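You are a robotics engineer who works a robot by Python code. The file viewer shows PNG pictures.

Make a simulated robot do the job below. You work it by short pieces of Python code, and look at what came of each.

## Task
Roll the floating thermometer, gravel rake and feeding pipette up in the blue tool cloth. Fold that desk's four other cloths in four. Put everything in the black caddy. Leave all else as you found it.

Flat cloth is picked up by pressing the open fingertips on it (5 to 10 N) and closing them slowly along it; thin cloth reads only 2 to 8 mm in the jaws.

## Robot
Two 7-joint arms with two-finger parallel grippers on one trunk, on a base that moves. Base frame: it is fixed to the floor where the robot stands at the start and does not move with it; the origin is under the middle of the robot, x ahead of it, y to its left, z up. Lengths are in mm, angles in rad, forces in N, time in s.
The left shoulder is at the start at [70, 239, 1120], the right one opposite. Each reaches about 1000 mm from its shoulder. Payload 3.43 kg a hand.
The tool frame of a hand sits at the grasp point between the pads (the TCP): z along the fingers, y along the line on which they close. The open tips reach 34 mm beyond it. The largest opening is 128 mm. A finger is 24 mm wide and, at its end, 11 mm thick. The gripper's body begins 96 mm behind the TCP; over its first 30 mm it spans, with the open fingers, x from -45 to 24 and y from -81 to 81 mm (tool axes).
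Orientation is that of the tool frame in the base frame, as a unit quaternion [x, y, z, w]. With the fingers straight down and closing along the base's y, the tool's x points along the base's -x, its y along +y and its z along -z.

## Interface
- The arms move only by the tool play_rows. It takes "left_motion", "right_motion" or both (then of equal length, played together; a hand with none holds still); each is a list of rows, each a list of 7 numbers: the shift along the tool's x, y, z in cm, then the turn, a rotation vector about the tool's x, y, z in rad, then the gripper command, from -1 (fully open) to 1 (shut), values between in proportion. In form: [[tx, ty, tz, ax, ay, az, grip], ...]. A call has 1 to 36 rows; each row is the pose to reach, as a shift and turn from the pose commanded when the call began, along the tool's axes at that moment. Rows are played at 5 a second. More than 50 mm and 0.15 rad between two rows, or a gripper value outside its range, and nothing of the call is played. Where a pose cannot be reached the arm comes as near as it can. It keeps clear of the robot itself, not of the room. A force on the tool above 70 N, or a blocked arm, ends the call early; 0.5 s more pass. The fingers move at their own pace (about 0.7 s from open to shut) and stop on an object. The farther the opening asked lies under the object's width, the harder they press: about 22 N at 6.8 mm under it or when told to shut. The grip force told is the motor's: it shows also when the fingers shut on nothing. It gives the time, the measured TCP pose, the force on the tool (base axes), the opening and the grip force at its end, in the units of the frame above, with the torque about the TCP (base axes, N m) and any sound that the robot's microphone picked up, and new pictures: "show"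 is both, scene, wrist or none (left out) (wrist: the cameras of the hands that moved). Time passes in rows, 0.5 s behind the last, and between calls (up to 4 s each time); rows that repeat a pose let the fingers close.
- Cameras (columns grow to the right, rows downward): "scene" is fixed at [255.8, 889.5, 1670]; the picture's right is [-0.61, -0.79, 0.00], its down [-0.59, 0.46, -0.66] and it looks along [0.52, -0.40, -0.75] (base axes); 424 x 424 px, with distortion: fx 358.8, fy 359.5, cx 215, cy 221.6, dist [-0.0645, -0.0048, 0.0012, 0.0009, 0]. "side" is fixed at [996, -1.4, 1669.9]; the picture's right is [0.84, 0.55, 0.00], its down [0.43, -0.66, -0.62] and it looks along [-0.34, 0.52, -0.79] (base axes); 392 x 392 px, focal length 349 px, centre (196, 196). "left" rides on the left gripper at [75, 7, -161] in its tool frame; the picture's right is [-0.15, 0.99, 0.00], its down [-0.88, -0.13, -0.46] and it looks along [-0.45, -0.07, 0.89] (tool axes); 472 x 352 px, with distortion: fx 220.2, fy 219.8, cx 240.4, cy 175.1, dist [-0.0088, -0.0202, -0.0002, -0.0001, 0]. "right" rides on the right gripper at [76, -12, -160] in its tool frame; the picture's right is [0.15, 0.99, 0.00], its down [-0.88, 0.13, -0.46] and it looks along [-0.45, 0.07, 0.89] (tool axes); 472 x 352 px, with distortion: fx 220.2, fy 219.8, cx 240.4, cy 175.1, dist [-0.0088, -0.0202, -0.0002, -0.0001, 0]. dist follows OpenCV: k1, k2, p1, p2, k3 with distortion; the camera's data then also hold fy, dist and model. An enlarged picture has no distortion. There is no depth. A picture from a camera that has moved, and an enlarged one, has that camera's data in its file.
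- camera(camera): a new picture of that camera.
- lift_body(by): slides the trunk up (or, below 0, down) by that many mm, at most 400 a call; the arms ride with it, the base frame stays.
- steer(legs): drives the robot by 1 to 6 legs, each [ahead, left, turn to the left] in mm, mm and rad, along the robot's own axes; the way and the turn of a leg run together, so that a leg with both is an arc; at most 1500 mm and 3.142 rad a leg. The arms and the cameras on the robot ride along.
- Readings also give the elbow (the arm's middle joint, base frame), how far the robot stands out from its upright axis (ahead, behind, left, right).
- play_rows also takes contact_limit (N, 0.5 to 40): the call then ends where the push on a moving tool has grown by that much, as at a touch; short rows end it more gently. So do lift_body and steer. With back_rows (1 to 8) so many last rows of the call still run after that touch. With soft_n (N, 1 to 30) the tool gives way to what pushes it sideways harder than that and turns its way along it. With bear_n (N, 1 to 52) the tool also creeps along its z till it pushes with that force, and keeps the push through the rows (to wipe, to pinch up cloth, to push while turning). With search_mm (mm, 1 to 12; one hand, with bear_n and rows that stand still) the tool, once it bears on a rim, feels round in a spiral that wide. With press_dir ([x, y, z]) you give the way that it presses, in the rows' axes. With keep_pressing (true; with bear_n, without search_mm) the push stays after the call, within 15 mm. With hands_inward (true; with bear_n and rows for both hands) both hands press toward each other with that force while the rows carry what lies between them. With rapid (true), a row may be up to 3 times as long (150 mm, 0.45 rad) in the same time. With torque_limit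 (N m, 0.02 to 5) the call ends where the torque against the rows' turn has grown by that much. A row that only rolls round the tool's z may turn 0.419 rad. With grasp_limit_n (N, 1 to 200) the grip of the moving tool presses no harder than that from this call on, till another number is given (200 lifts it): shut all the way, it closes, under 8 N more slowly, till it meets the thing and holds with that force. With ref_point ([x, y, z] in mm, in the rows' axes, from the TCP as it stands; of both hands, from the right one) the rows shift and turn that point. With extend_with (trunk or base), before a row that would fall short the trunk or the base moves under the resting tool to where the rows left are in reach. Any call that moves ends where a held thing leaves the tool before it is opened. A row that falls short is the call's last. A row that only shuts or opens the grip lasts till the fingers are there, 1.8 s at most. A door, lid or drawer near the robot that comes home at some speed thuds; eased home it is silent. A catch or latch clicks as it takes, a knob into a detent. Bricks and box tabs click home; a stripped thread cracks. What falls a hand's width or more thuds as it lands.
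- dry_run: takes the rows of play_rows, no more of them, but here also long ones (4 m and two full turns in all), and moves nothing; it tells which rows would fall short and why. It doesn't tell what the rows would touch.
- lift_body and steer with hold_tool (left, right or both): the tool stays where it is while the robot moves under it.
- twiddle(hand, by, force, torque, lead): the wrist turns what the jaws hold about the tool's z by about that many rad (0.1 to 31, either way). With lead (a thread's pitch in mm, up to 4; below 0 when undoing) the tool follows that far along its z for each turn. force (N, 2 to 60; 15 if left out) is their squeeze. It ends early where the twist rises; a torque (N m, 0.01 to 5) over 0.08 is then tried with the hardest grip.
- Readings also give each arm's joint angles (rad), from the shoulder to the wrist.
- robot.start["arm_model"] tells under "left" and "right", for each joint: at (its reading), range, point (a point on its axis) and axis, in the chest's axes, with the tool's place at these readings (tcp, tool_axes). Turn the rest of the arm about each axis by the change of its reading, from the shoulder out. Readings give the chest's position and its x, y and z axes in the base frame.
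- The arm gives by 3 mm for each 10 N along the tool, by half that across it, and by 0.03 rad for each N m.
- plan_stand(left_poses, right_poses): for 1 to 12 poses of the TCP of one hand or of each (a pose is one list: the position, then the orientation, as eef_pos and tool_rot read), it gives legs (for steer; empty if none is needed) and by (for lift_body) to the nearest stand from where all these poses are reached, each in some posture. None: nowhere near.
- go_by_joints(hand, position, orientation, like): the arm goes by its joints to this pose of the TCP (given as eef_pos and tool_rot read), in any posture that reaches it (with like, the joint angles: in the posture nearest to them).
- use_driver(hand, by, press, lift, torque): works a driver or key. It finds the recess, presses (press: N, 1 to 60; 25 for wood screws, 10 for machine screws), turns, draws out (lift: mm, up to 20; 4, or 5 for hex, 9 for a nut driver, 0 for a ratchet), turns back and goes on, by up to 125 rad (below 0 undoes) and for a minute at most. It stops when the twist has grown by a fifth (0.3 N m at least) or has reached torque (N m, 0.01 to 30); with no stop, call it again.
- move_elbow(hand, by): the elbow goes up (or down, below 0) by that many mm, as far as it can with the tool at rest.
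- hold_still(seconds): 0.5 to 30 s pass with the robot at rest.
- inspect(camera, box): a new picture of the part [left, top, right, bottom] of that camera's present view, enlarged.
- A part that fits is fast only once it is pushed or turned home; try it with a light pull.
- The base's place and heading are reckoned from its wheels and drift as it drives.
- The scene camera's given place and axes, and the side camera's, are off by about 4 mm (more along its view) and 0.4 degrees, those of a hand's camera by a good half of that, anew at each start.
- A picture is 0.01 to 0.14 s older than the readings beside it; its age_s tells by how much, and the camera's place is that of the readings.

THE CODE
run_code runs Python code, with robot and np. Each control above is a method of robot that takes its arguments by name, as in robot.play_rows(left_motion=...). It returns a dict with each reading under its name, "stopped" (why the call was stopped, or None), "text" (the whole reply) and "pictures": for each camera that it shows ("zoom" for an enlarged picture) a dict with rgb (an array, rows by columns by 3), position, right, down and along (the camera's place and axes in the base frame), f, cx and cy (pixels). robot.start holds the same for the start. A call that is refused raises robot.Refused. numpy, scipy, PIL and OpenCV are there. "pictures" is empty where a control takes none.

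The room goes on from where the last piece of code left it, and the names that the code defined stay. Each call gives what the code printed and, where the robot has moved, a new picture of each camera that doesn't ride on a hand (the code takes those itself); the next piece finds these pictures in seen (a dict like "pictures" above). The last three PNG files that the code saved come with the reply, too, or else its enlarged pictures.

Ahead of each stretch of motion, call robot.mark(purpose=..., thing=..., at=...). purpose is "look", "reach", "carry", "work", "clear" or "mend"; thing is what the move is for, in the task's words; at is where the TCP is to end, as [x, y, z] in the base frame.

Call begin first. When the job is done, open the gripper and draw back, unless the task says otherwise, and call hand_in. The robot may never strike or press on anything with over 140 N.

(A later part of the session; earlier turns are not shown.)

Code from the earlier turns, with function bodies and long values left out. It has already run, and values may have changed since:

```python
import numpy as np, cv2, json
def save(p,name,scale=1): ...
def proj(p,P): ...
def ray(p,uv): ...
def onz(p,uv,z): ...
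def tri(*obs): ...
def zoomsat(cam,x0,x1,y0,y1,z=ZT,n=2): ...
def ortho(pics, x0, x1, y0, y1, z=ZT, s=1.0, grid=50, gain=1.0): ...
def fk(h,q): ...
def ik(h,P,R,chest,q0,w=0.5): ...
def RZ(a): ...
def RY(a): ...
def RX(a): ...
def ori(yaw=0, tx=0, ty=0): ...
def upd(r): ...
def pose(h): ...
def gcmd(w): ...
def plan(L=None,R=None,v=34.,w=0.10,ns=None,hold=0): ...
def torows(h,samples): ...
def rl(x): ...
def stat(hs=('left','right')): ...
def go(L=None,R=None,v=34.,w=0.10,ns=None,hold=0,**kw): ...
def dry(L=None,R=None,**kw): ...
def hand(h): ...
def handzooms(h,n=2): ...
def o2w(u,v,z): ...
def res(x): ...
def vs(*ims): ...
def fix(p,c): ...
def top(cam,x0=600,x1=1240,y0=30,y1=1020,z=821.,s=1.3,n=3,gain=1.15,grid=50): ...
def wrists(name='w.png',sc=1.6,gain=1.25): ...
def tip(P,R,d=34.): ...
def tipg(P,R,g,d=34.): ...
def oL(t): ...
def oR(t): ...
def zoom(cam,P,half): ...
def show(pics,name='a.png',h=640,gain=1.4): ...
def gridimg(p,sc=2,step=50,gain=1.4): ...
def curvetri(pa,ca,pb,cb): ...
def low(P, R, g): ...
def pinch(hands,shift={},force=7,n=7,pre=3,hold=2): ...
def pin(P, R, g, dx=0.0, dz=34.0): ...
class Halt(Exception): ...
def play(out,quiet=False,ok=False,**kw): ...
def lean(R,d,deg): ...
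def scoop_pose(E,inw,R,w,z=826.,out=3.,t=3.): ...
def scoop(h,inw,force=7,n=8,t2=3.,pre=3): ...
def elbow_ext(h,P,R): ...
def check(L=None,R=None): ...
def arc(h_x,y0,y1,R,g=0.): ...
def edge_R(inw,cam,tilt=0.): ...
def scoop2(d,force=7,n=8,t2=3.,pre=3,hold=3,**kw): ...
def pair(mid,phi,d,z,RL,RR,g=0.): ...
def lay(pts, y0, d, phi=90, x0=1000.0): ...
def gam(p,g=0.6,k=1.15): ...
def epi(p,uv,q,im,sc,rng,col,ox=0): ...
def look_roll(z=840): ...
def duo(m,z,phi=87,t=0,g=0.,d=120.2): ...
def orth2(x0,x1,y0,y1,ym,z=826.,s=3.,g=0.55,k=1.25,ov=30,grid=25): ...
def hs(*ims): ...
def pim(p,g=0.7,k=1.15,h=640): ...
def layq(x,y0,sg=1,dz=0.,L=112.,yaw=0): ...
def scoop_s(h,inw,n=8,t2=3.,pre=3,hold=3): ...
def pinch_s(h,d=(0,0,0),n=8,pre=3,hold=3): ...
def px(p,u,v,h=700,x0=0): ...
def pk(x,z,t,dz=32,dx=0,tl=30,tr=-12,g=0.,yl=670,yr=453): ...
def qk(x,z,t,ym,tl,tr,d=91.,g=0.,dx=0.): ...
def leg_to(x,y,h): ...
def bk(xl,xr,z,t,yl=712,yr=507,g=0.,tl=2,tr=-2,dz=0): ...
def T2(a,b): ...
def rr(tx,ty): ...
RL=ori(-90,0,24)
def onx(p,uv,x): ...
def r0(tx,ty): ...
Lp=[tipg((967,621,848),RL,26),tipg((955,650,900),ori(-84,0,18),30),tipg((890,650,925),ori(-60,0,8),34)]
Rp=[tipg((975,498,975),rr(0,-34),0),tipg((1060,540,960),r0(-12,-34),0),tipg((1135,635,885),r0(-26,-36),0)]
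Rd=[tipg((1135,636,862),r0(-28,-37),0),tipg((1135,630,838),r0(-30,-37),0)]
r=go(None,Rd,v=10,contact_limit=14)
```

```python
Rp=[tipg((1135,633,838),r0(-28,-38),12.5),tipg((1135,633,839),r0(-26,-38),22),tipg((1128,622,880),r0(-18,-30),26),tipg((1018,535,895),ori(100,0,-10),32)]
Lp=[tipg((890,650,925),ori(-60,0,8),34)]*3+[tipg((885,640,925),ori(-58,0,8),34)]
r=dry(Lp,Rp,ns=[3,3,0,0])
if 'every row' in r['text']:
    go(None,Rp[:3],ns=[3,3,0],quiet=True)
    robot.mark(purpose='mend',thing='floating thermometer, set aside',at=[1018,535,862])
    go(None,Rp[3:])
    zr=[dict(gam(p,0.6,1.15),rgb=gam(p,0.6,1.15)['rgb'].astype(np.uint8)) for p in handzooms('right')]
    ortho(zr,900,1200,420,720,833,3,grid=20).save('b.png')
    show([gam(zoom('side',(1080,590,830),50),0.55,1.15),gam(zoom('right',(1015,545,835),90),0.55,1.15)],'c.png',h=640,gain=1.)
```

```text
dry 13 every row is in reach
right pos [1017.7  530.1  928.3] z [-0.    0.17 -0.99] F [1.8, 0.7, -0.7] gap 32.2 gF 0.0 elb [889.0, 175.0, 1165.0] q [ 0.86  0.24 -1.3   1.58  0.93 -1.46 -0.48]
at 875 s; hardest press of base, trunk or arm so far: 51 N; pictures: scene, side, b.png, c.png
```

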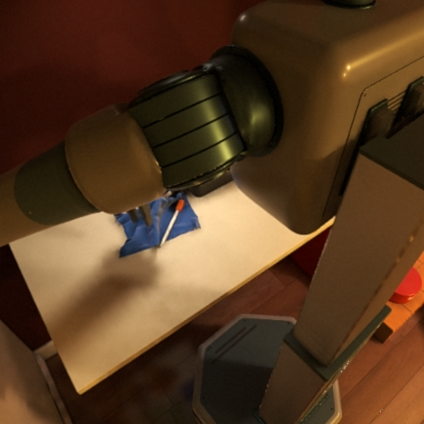

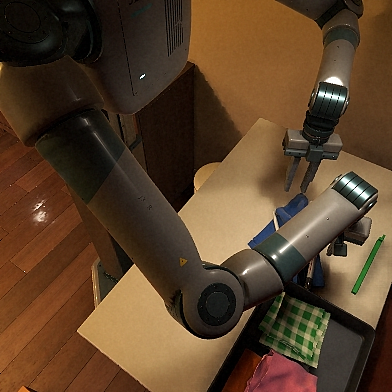

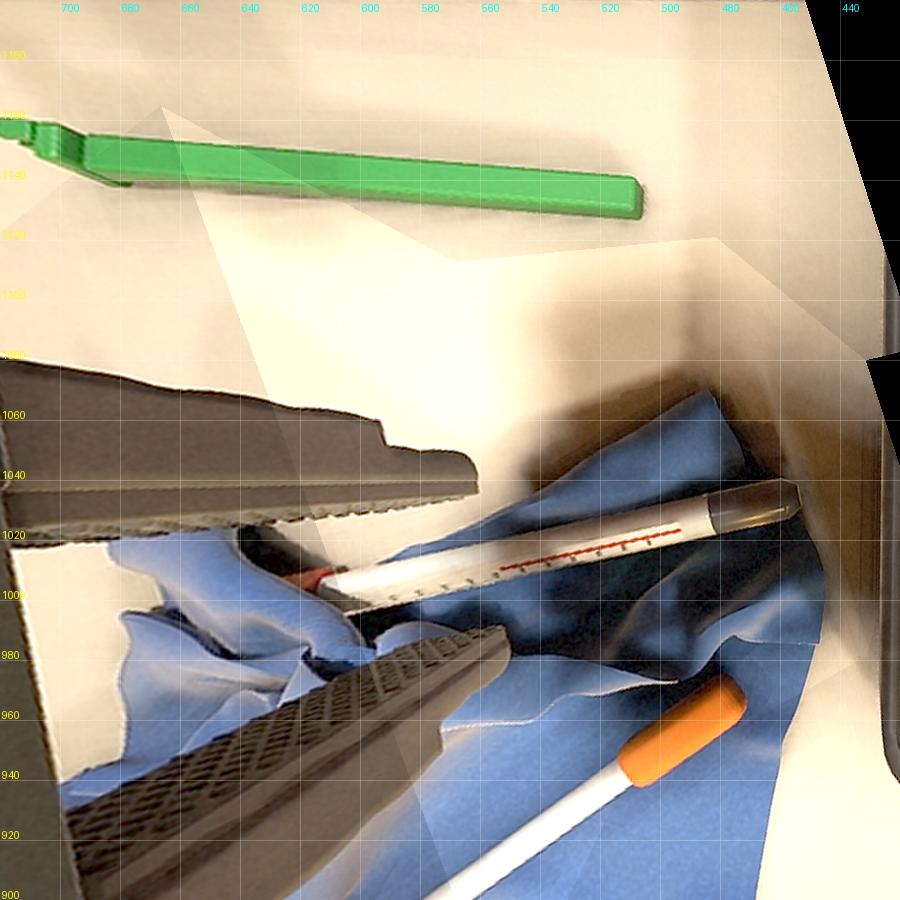

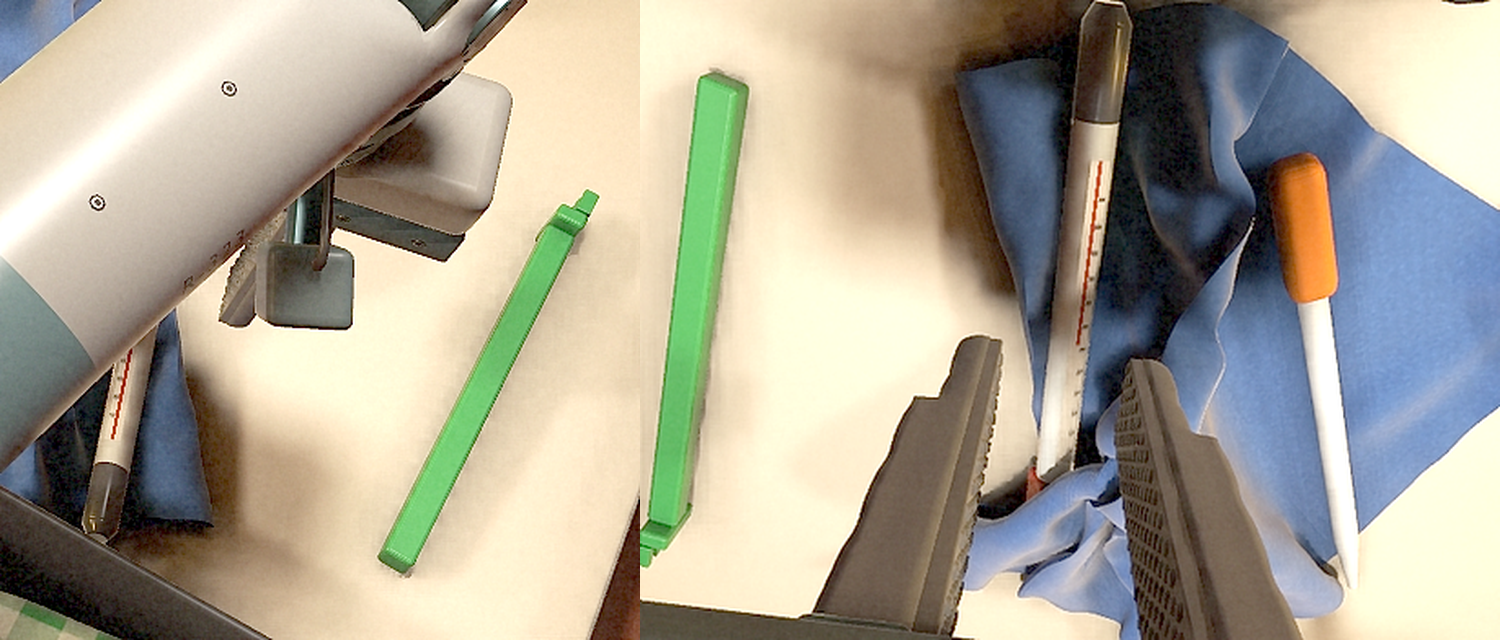

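```python
zd=zoom('side',(1080,590,830),50); zr=zoom('right',(1015,545,835),90); zs=zoom('scene',(930,540,832),30)
print('therm joint',tri((zd,px(zd,110,464,640)),(zr,px(zr,1097-640,122,640))))
print('therm line end',tri((zd,px(zd,115,438,640)),(zr,px(zr,1101-640,161,640))))
print('therm end',tri((zd,px(zd,101,540,640)),(zr,px(zr,1108-640,2,640))))
zl=[dict(gam(p,0.6,1.15),rgb=gam(p,0.6,1.15)['rgb'].astype(np.uint8)) for p in handzooms('left')]
zrr=[dict(gam(p,0.6,1.15),rgb=gam(p,0.6,1.15)['rgb'].astype(np.uint8)) for p in handzooms('right')]
hs(ortho(zrr,840,1060,440,660,830,3,grid=20),top('scene',840,1060,440,660,z=830,s=3,gain=1.,grid=20)).save('b.png')
```

```text
therm joint (array([1028.782,  483.668,  829.713]), [1.0, 1.0])
therm line end (array([1025.233,  491.43 ,  837.261]), [1.8, 1.8])
therm end (array([1037.138,  454.391,  824.251]), [2.1, 2.1])
at 875 s; hardest press of base, trunk or arm so far: 51 N; pictures: b.png
```

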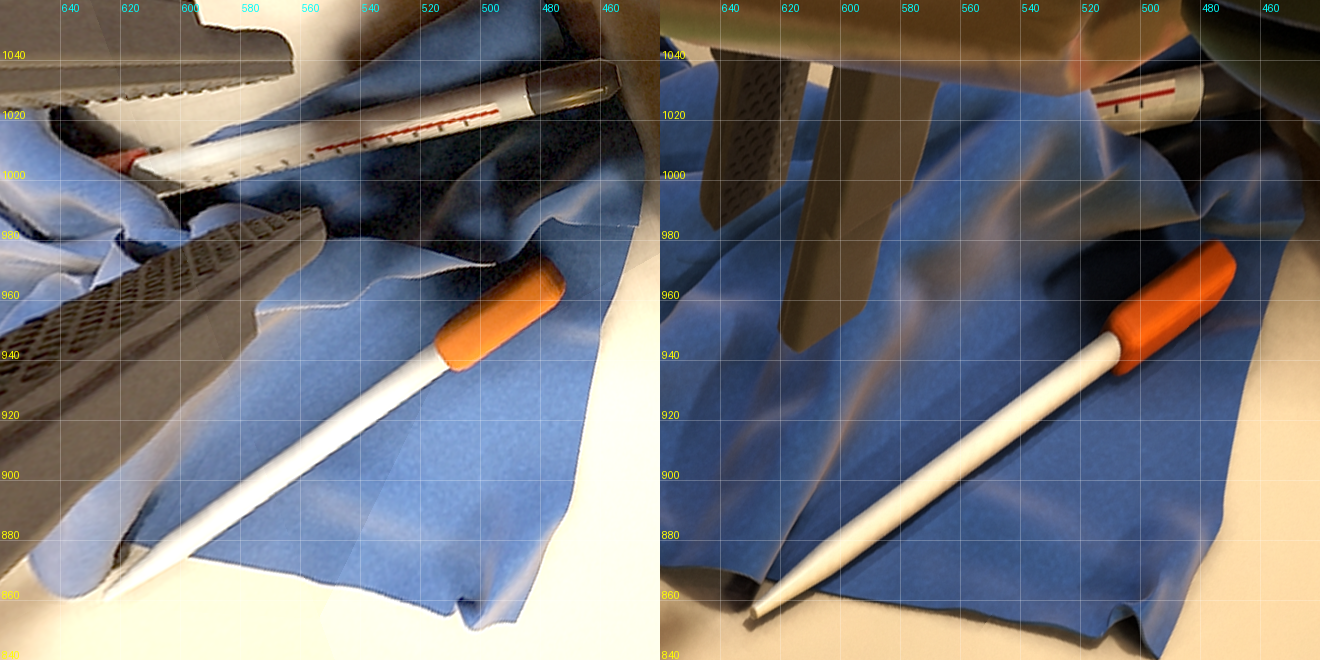

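```python
RT=ori(100.5,0,0)
r=go(None,[tipg((1019,534,852),RT,22),tipg((1019,534,838),RT,22)],ns=[3,2],quiet=True)
r=go(None,[tipg((1019,534,824.5),RT,22)],ns=[3],contact_limit=5)
p,R=pose('right'); print('tips',p+34*R[:,2])
play({'right':[(p,R,14.),(p,R,6.),(p,R,0.),(p,R,0.)]})
show([gam(zoom('right',(1019,534,830),70),0.55,1.15)],'c.png',h=640,gain=1.)
```

```text
right pos [1018.4  534.   858.6] z [ 0.   -0.01 -1.  ] F [-0.2, 0.1, 0.3] gap 22.0 gF 0.0 elb [884.0, 227.0, 1154.0] q [ 0.84  0.12 -1.4   1.34  0.84 -1.47 -0.51]
tips [1018.418  533.808  824.601]
right pos [1019.1  534.3  858.5] z [-0.   -0.01 -1.  ] F [-0.3, -0.1, 0.6] gap 12.7 gF 22.0 elb [884.0, 228.0, 1154.0] q [ 0.84  0.12 -1.4   1.33  0.85 -1.47 -0.51]
at 879 s; hardest press of base, trunk or arm so far: 51 N; pictures: scene, side, c.png
```

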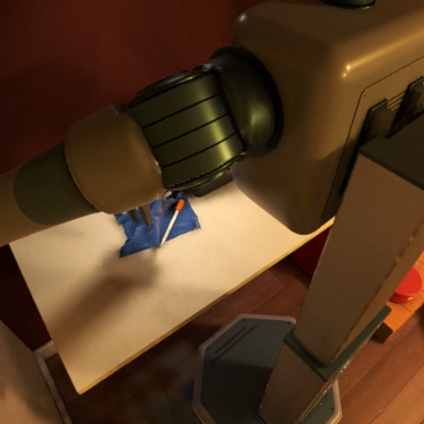

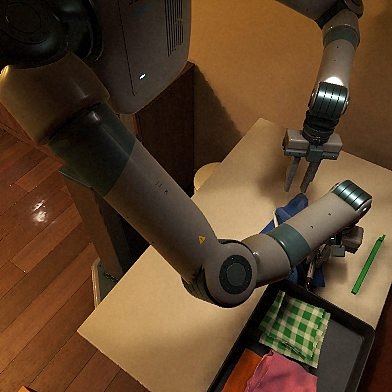

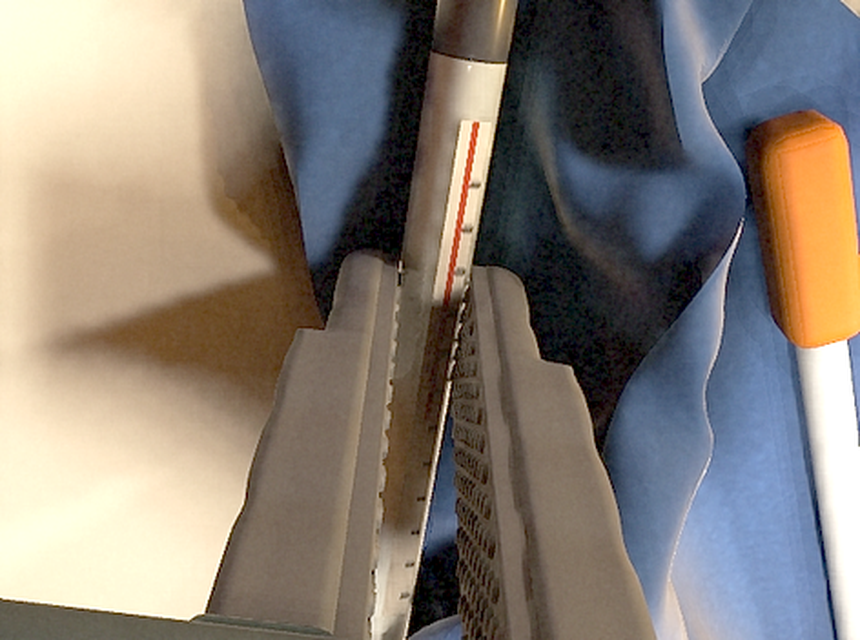

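```python
RP=ori(-53.7,0,0)
Rp=[tipg((1028,533,842),RT,0),tipg((1064,550,856),ori(96),0),tipg((1098,582,846),ori(90),0),tipg((1098,585,823.5),ori(90),0)]
Lp=[tipg((890,648,925),ori(-60,0,8),32),tipg((896,610,915),ori(-58,0,6),28),tipg((914,555,885),ori(-55,0,2),24),tipg((922,538,858),RP,22)]
r=dry(Lp,Rp,v=18)
if 'every row' in r['text']:
    go(Lp,Rp,v=18,hold=1)
    zl=[dict(gam(p,0.6,1.15),rgb=gam(p,0.6,1.15)['rgb'].astype(np.uint8)) for p in handzooms('left')]
    ortho(zl,840,1000,470,660,829,4,grid=10).save('b.png')
    show([gam(zoom('left',(922,538,830),70),0.55,1.15),gam(zoom('right',(1098,585,830),90),0.55,1.15)],'c.png',h=560,gain=1.)
```

```text
dry 11 every row is in reach
left pos [921.5 537.2 892.1] z [-0. -0. -1.] F [-0.8, 1.4, 0.6] gap 22.0 gF 0.2 elb [841.0, 863.0, 1178.0] q [ 0.88  0.4  -1.57  1.84  0.89 -1.49  0.48]
right pos [1097.7  584.6  857.7] z [ 0.  0. -1.] F [0.5, -0.3, 0.7] gap 12.7 gF 21.9 elb [896.0, 322.0, 1184.0] q [ 0.91 -0.1  -1.31  0.86  0.87 -1.36 -0.57]
at 882 s; hardest press of base, trunk or arm so far: 51 N; pictures: scene, side, b.png, c.png
```

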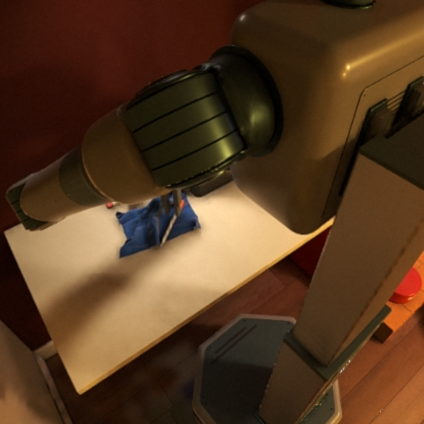

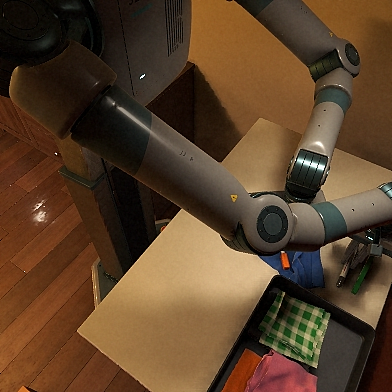

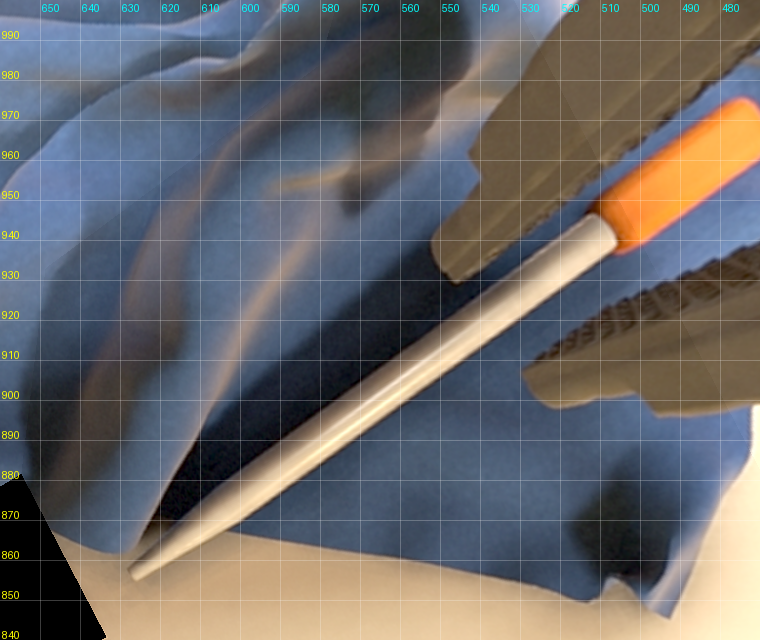

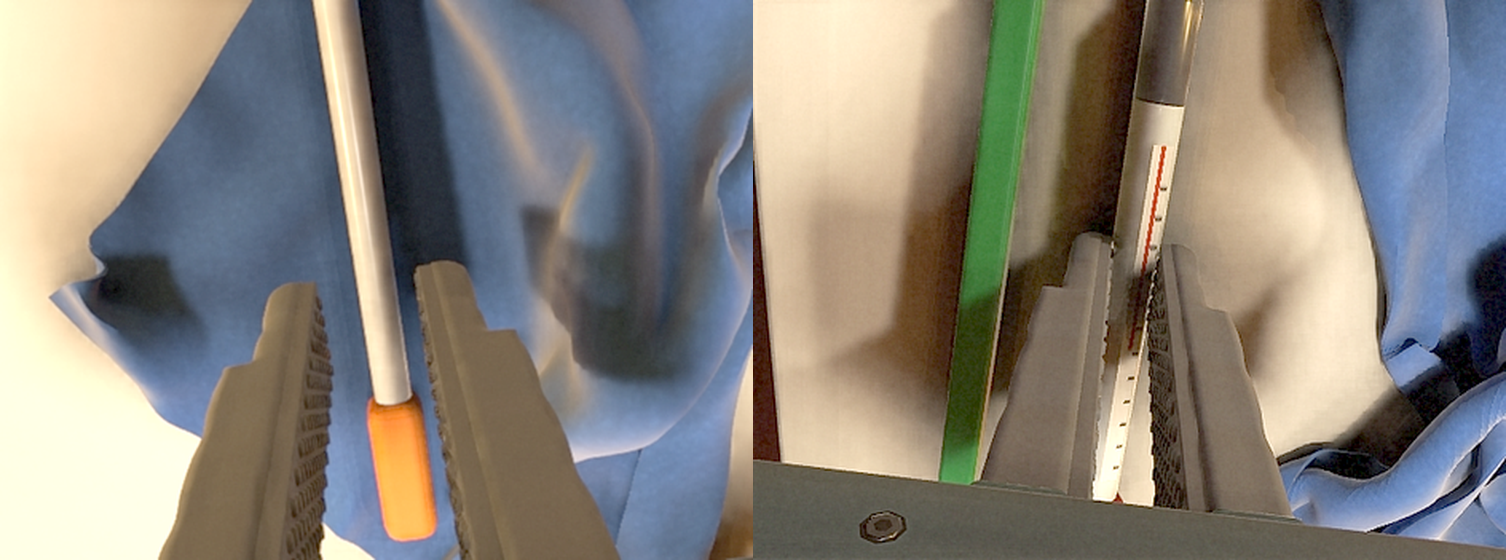

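```python
Lp=[tipg((922,538,836),RP,20),tipg((922,538,824),RP,20),tipg((922,538,824),RP,0)]
Rp=[tipg((1098,585,822.5),ori(90),0),tipg((1098,585,822.5),ori(90),24),tipg((1092,575,875),ori(90,0,-4),26)]
go(Lp,Rp,ns=[2,3,4],hold=2)
show([gam(zoom('left',(922,538,830),70),0.55,1.15),gam(zoom('right',(1098,585,830),90),0.55,1.15)],'c.png',h=560,gain=1.)
```

```text
left pos [922.1 537.9 858.1] z [ 0.  0. -1.] F [-1.1, 0.5, 0.3] gap 8.7 gF 22.4 elb [835.0, 857.0, 1167.0] q [ 0.85  0.39 -1.6   1.77  0.85 -1.42  0.45]
right pos [1091.8  572.2  908.7] z [-0.    0.07 -1.  ] F [-0.3, 0.6, -0.6] gap 26.0 gF 0.1 elb [910.0, 269.0, 1189.0] q [ 0.94  0.02 -1.29  1.13  0.93 -1.44 -0.48]
at 885 s; hardest press of base, trunk or arm so far: 51 N; pictures: scene, side, c.png
```

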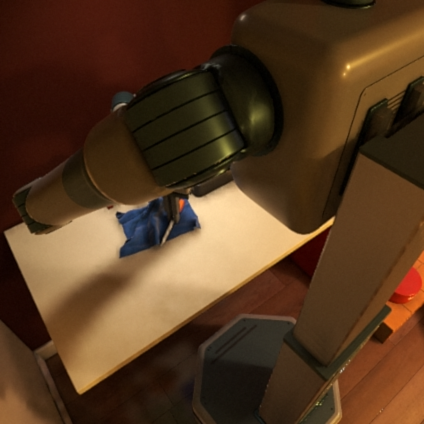

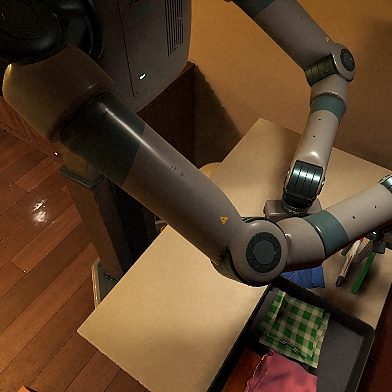

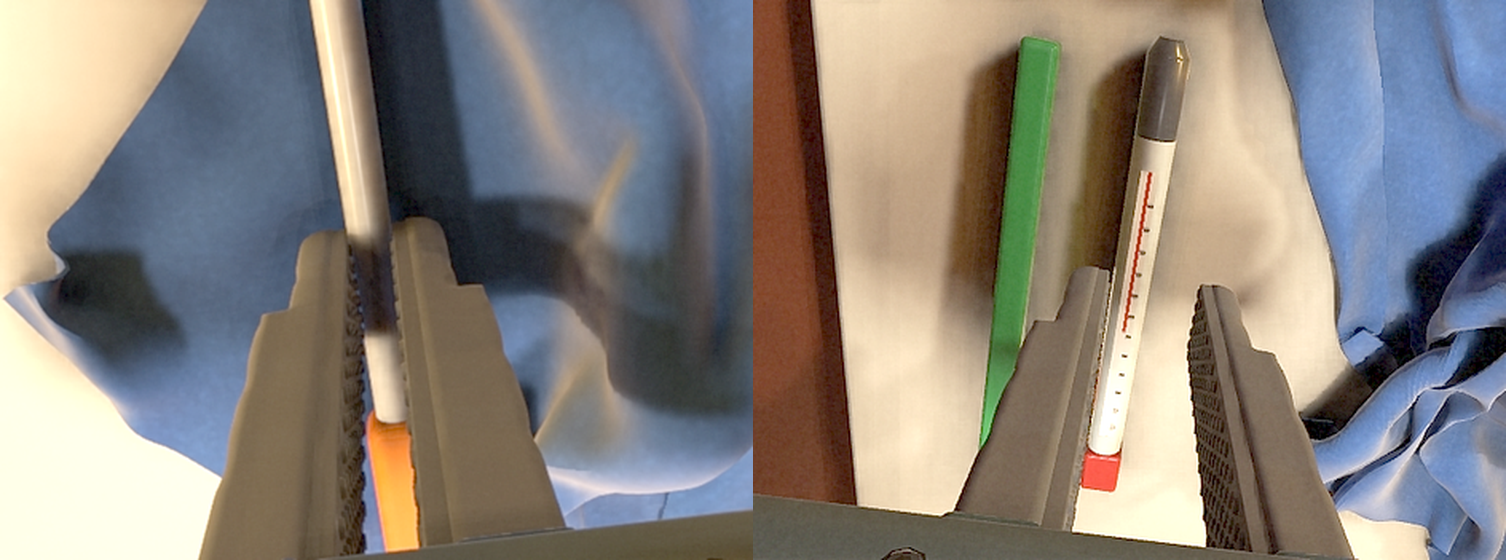

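```python
robot.mark(purpose='mend',thing='feeding pipette, set aside',at=[1060,812,856])
Lp=[tipg((920,545,872),RP,0),tipg((975,690,885),ori(-72,0,0),0),tipg((1058,808,852),ori(-90),0),tipg((1060,812,822.8),ori(-90),0),tipg((1060,812,822.5),ori(-90),22)]
Rp=[tipg((1090,560,885),ori(90,0,-4),26),tipg((1060,490,905),ori(88,0,-6),30),tipg((940,480,905),ori(84,-2,-6),34),tipg((880,490,890),ori(81,-3,-4),36),tipg((866,496,872),ori(80,-3,-3),36)]
r=dry(Lp,Rp,ns=[3,0,0,3,3])
if 'every row' in r['text']:
    go(Lp,Rp,ns=[3,0,0,3,3],quiet=True)
    robot.mark(purpose='mend',thing='blue tool cloth, near corners',at=[885,612,860])
    go([tipg((1054,810,862),ori(-90),26),tipg((975,775,895),ori(-98,-2,4),34),tipg((908,724,874),ori(-106,-3,3),36)],None,ns=[2,0,0])
    orth2(820,1000,440,780,610,z=825,s=4.,g=0.5,k=1.2,ov=0,grid=20).save('b.png')
    show([gam(zoom('scene',(895,730,830),16),0.55,1.15),gam(zoom('right',(855,500,825),40),0.55,1.15)],'c.png',h=600,gain=1.)
```

```text
dry 19 every row is in reach
left pos [906.  725.  906.8] z [ 0.05 -0.05 -1.  ] F [0.5, 0.6, 0.1] gap 36.0 gF 0.1 elb [764.0, 1027.0, 1262.0] q [ 0.97  0.87 -1.68  2.05  0.9  -1.21 -0.59]
at 892 s; hardest press of base, trunk or arm so far: 51 N; pictures: scene, side, b.png, c.png
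```

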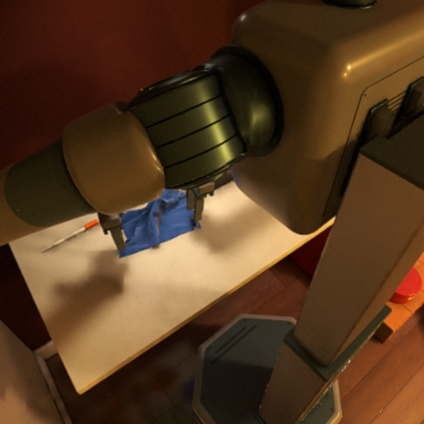

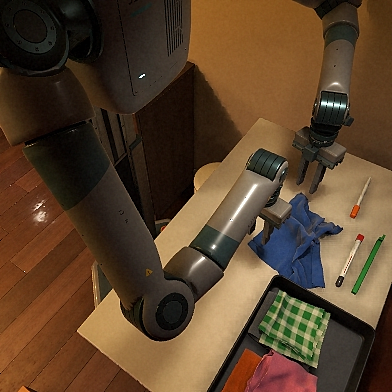

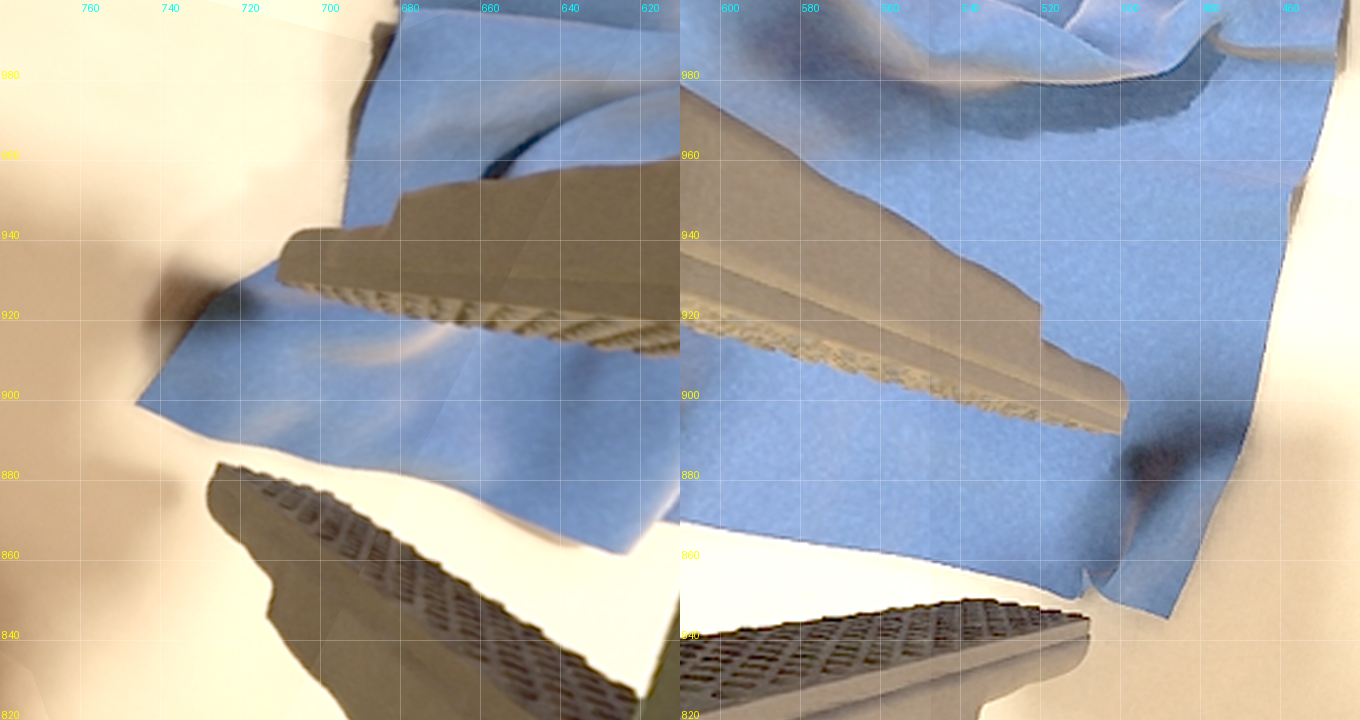

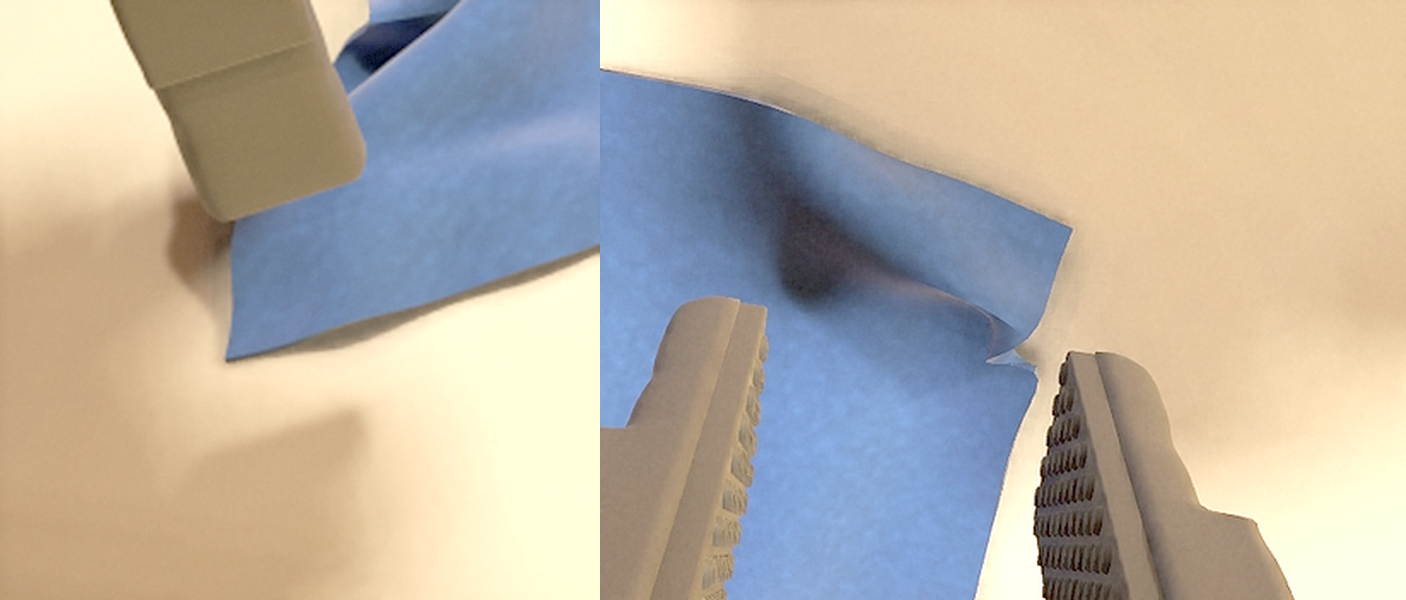

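```python
iL=(0.96,-0.28); iR=(0.97,-0.24)
spL=scoop_pose((891,727),iL,ori(-106),35,z=825.5,out=5,t=4)
spR=scoop_pose((847,495),iR,ori(76),35,z=825.5,out=5,t=4)
go([(spL[0]+[0,0,14],spL[1],35),spL],[(spR[0]+[0,0,14],spR[1],35),spR],ns=[2,2],quiet=True)
scoop2({'left':iL,'right':iR},force=6,t2=3)
show([gam(zoom('left',(917,720,828),60),0.55,1.15),gam(zoom('right',(873,488,828),60),0.55,1.15)],'c.png',h=560,gain=1.)
```

```text
left pos [912.6 720.8 855.2] z [ 0.12 -0.03 -0.99] F [-3.5, 0.8, 3.8] gap 4.0 gF 5.7 elb [762.0, 1010.0, 1231.0] q [ 0.88  0.81 -1.7   1.94  0.75 -1.14 -0.56]
right pos [867.8 489.5 855.4] z [ 0.11 -0.03 -0.99] F [-6.1, -0.7, 7.3] gap 3.7 gF 4.4 elb [808.0, 159.0, 1092.0] q [ 0.61  0.27 -1.45  1.85  0.52 -1.67  0.19]
at 896 s; hardest press of base, trunk or arm so far: 51 N; pictures: scene, side, c.png
```

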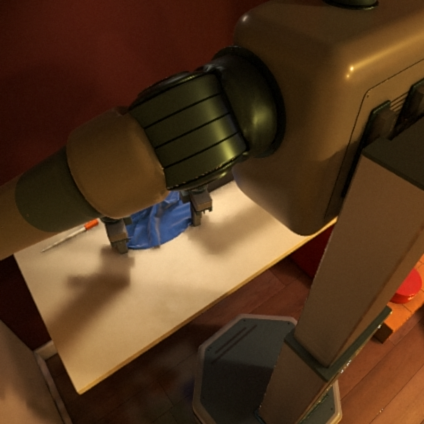

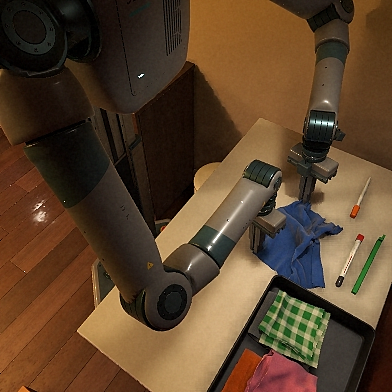

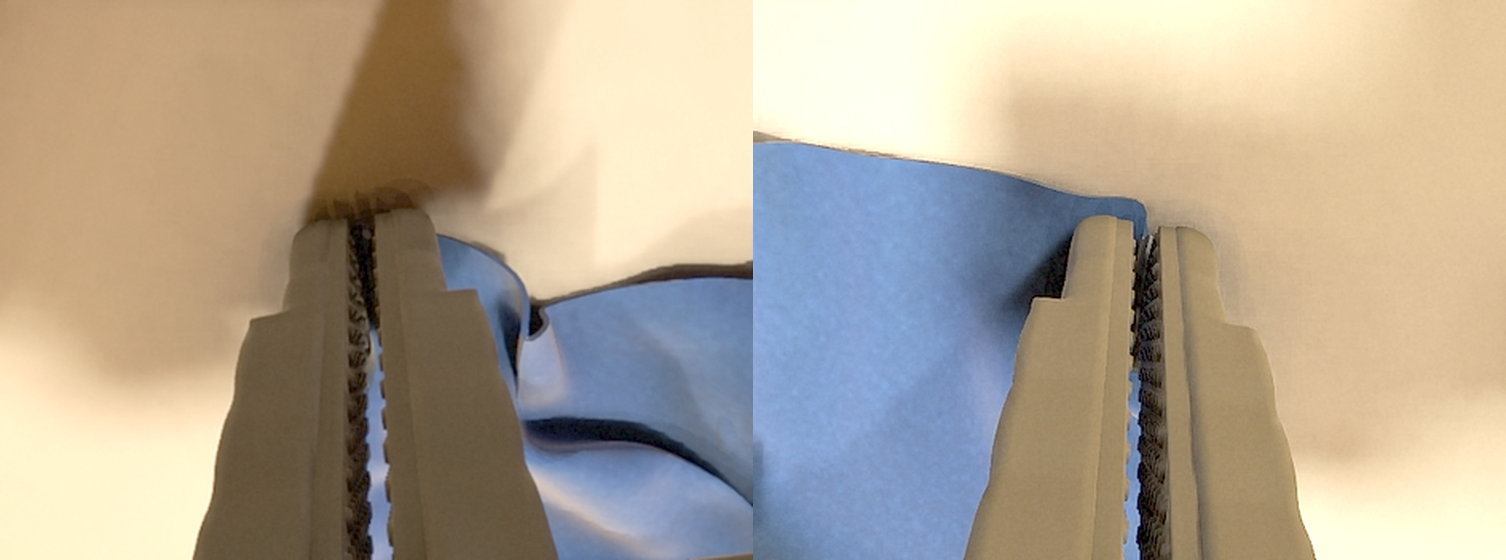

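```python
def hk(x,z,t,yl=732,yr=474,g=0.,yaw=0,dx=0.,dz=0.): return tipg((x+dx/2,yl,z),ori(-90+yaw,t,0),g),tipg((x-dx/2,yr,z+dz),ori(90+yaw,t,0),g)
P=[hk(898,870,-5,yl=723,yr=486,yaw=-13,dx=44),hk(930,970,-3,yl=728,yr=479,yaw=-7,dx=26),hk(985,1065,0,yl=731,yr=475,yaw=-2,dx=8),hk(1008,1112,0)]
Lp=[a for a,b in P]; Rp=[b for a,b in P]
check(Lp,Rp[-1:]); r=dry(Lp,Rp,v=28)
if 'every row' in r['text']:
    robot.mark(purpose='mend',thing='blue tool cloth, spread flat',at=[745,603,872])
    go(Lp,Rp,v=28,hold=2)
    wrists()
    show([gam(zoom('scene',(1008,603,920),56),0.55,1.15),gam(zoom('side',(1008,603,950),70),0.55,1.15)],'c.png',h=700,gain=1.)
```

```text
left [917. 723. 904.] 470 [ 764. 1015. 1247.]
left [ 941.  728. 1004.] 443 [ 788. 1028. 1309.]
left [ 989.  731. 1099.] 468 [ 819. 1021. 1373.]
left [1008.  732. 1146.] 479 [ 828. 1017. 1403.]
right [1008.  474. 1146.] 515 [ 975.  137. 1386.]
dry 13 every row is in reach
left pos [1008.8  732.  1144.7] z [ 0.  0. -1.] F [-0.4, 0.6, -0.7] gap 3.7 gF 5.5 elb [825.0, 1018.0, 1370.0] q [ 1.34  0.83 -1.41  2.01  1.42 -1.62 -0.46]
right pos [1008.4  473.3 1144.5] z [ 0.01 -0.   -1.  ] F [-0.6, -0.4, -1.1] gap 3.4 gF 3.8 elb [967.0, 140.0, 1332.0] q [ 1.3   0.34 -1.38  1.89  1.35 -1.74 -0.  ]
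at 902 s; hardest press of base, trunk or arm so far: 51 N; pictures: scene, side, w.png, c.png
```

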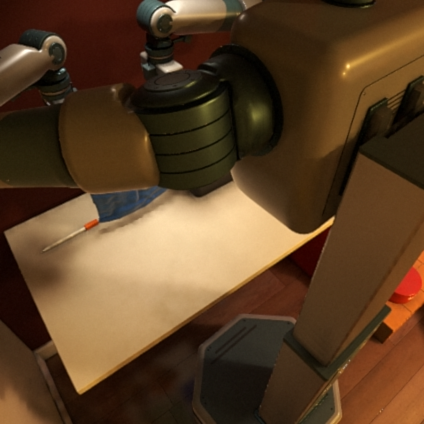

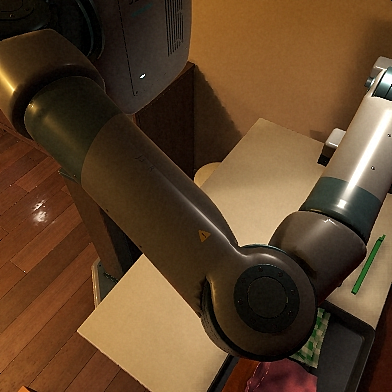

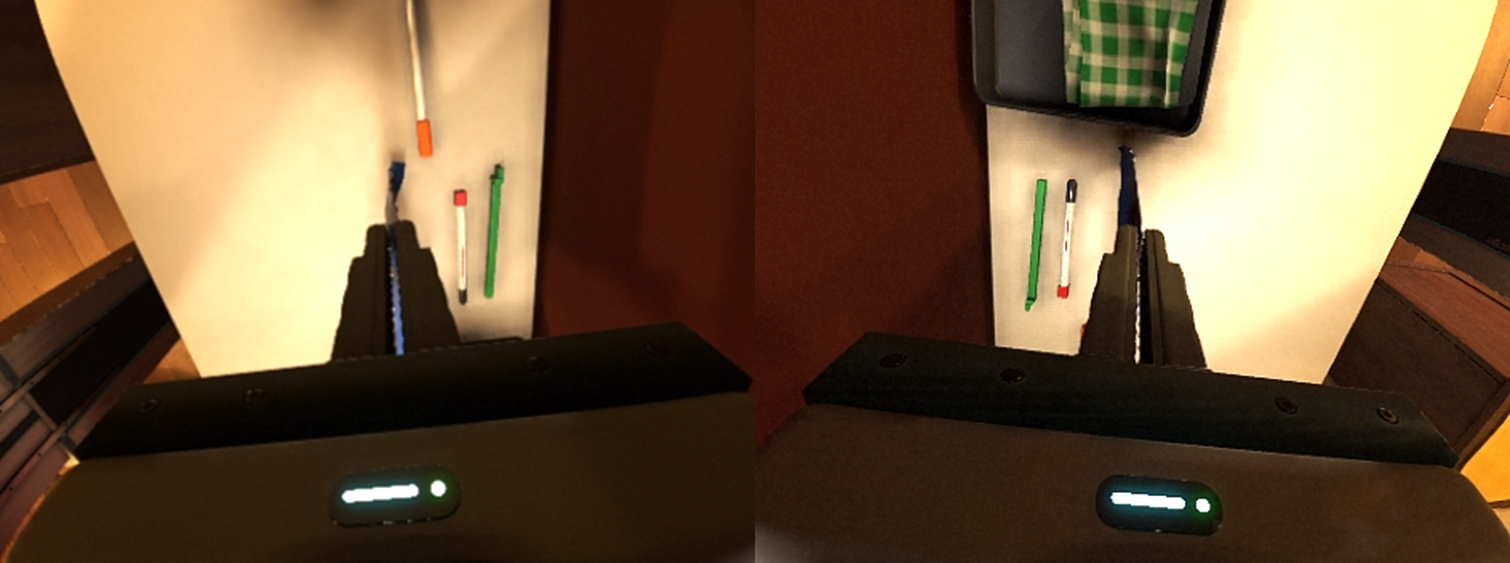

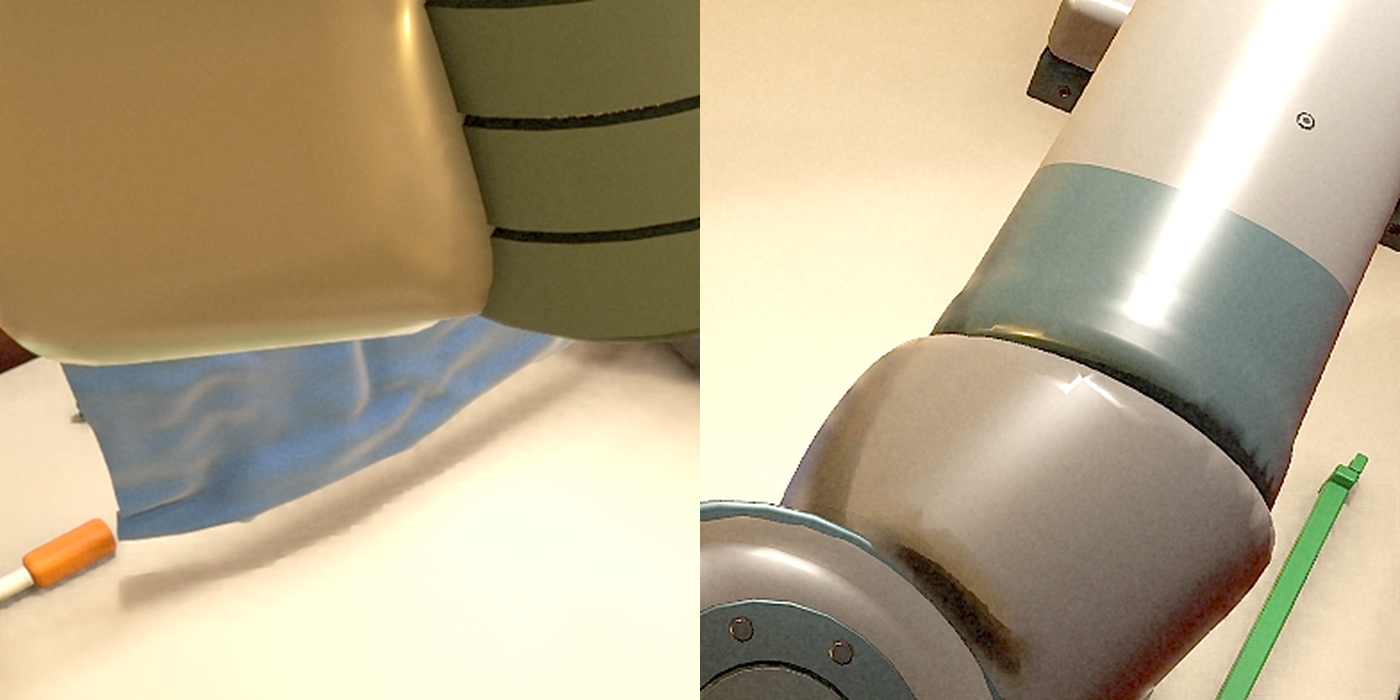

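```python
show([gam(zoom('left',(1012,740,870),32),0.45,1.2),gam(zoom('right',(1012,462,870),32),0.45,1.2)],'c.png',h=560,gain=1.)
P=[hk(1012,1082,-2,yl=735,yr=471),hk(985,1048,-6,yl=736,yr=470),hk(915,985,-12,yl=736,yr=470),hk(840,920,-18,yl=736,yr=470),hk(785,870,-22,yl=736,yr=470),hk(748,839,-26,yl=736,yr=470)]
Lp=[a for a,b in P]; Rp=[b for a,b in P]
check(Lp[-3:],Rp[-3:]); r=dry(Lp,Rp,v=26)
```

```text
left [829. 736. 952.] 342 [ 695. 1060. 1250.]
left [772. 736. 902.] 350 [ 641. 1058. 1213.]
left [733. 736. 870.] 369 [ 601. 1054. 1193.]
right [829. 470. 952.] 404 [ 815.  146. 1099.]
right [772. 470. 902.] 416 [ 713.  142. 1044.]
right [733. 470. 870.] 434 [ 641.  137. 1024.]
dry 17 every row is in reach
at 904 s; hardest press of base, trunk or arm so far: 51 N; pictures: scene, side, c.png
```

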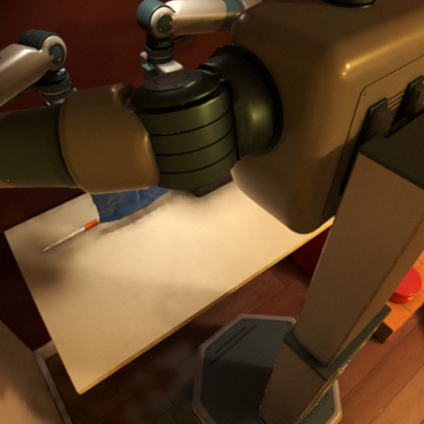

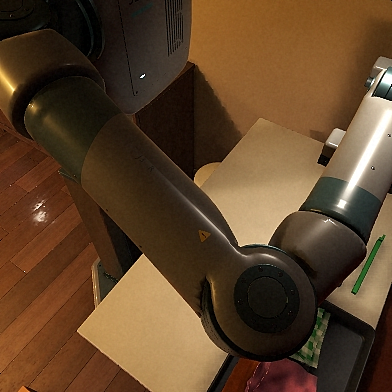

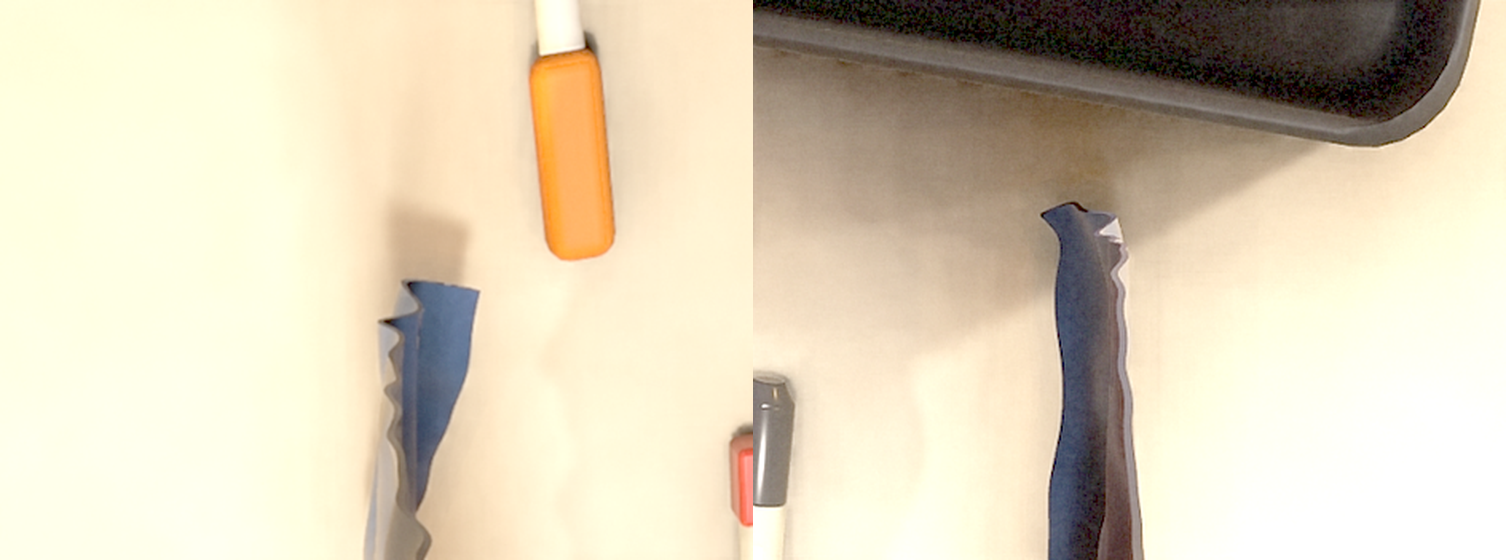

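```python
go(Lp,Rp,v=26,quiet=True)
P=[hk(747,838,-26,yl=736,yr=470,g=16),hk(718,841,-18,yl=737,yr=469,g=16),hk(735,885,-8,yl=738,yr=472,g=22)]
Lp=[a for a,b in P]; Rp=[b for a,b in P]
go(Lp,Rp,ns=[3,2,2],quiet=True)
robot.mark(purpose='reach',thing='floating thermometer',at=[1098,585,857])
Lp=[tipg((900,790,915),ori(-90,0,4),24),tipg((1056,806,880),ori(-90,0,0),22)]
Rp=[tipg((920,520,920),ori(90,0,-4),24),tipg((1094,580,880),ori(90,0,0),24)]
check(Lp,None)
go(Lp,Rp,v=40)
hs(top('side',690,1180,430,950,z=823,s=1.6,grid=25),top('scene',690,1180,430,950,z=823,s=1.6,gain=1.,grid=25)).save('a.png')
orth2(960,1180,440,940,690,z=827,s=2.6,g=0.6,k=1.15,ov=30,grid=20).save('b.png')
```

```text
left [900. 792. 949.] 455 [ 723. 1070. 1306.]
left [1056.  806.  914.] 603 [ 812.  998. 1284.]
left pos [1055.5  806.4  913.7] z [-0. -0. -1.] F [-0.2, 0.2, -0.1] gap 22.6 gF 0.1 elb [811.0, 1002.0, 1286.0] q [ 1.1   0.78 -1.62  1.55  1.23 -1.2  -0.78]
right pos [1093.4  579.2  915.7] z [-0. -0. -1.] F [-0.3, 0.0, -0.8] gap 23.6 gF 0.1 elb [934.0, 287.0, 1232.0] q [ 1.07 -0.01 -1.52  1.08  1.1  -1.38 -0.4 ]
at 914 s; hardest press of base, trunk or arm so far: 51 N; pictures: scene, side, a.png, b.png
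```

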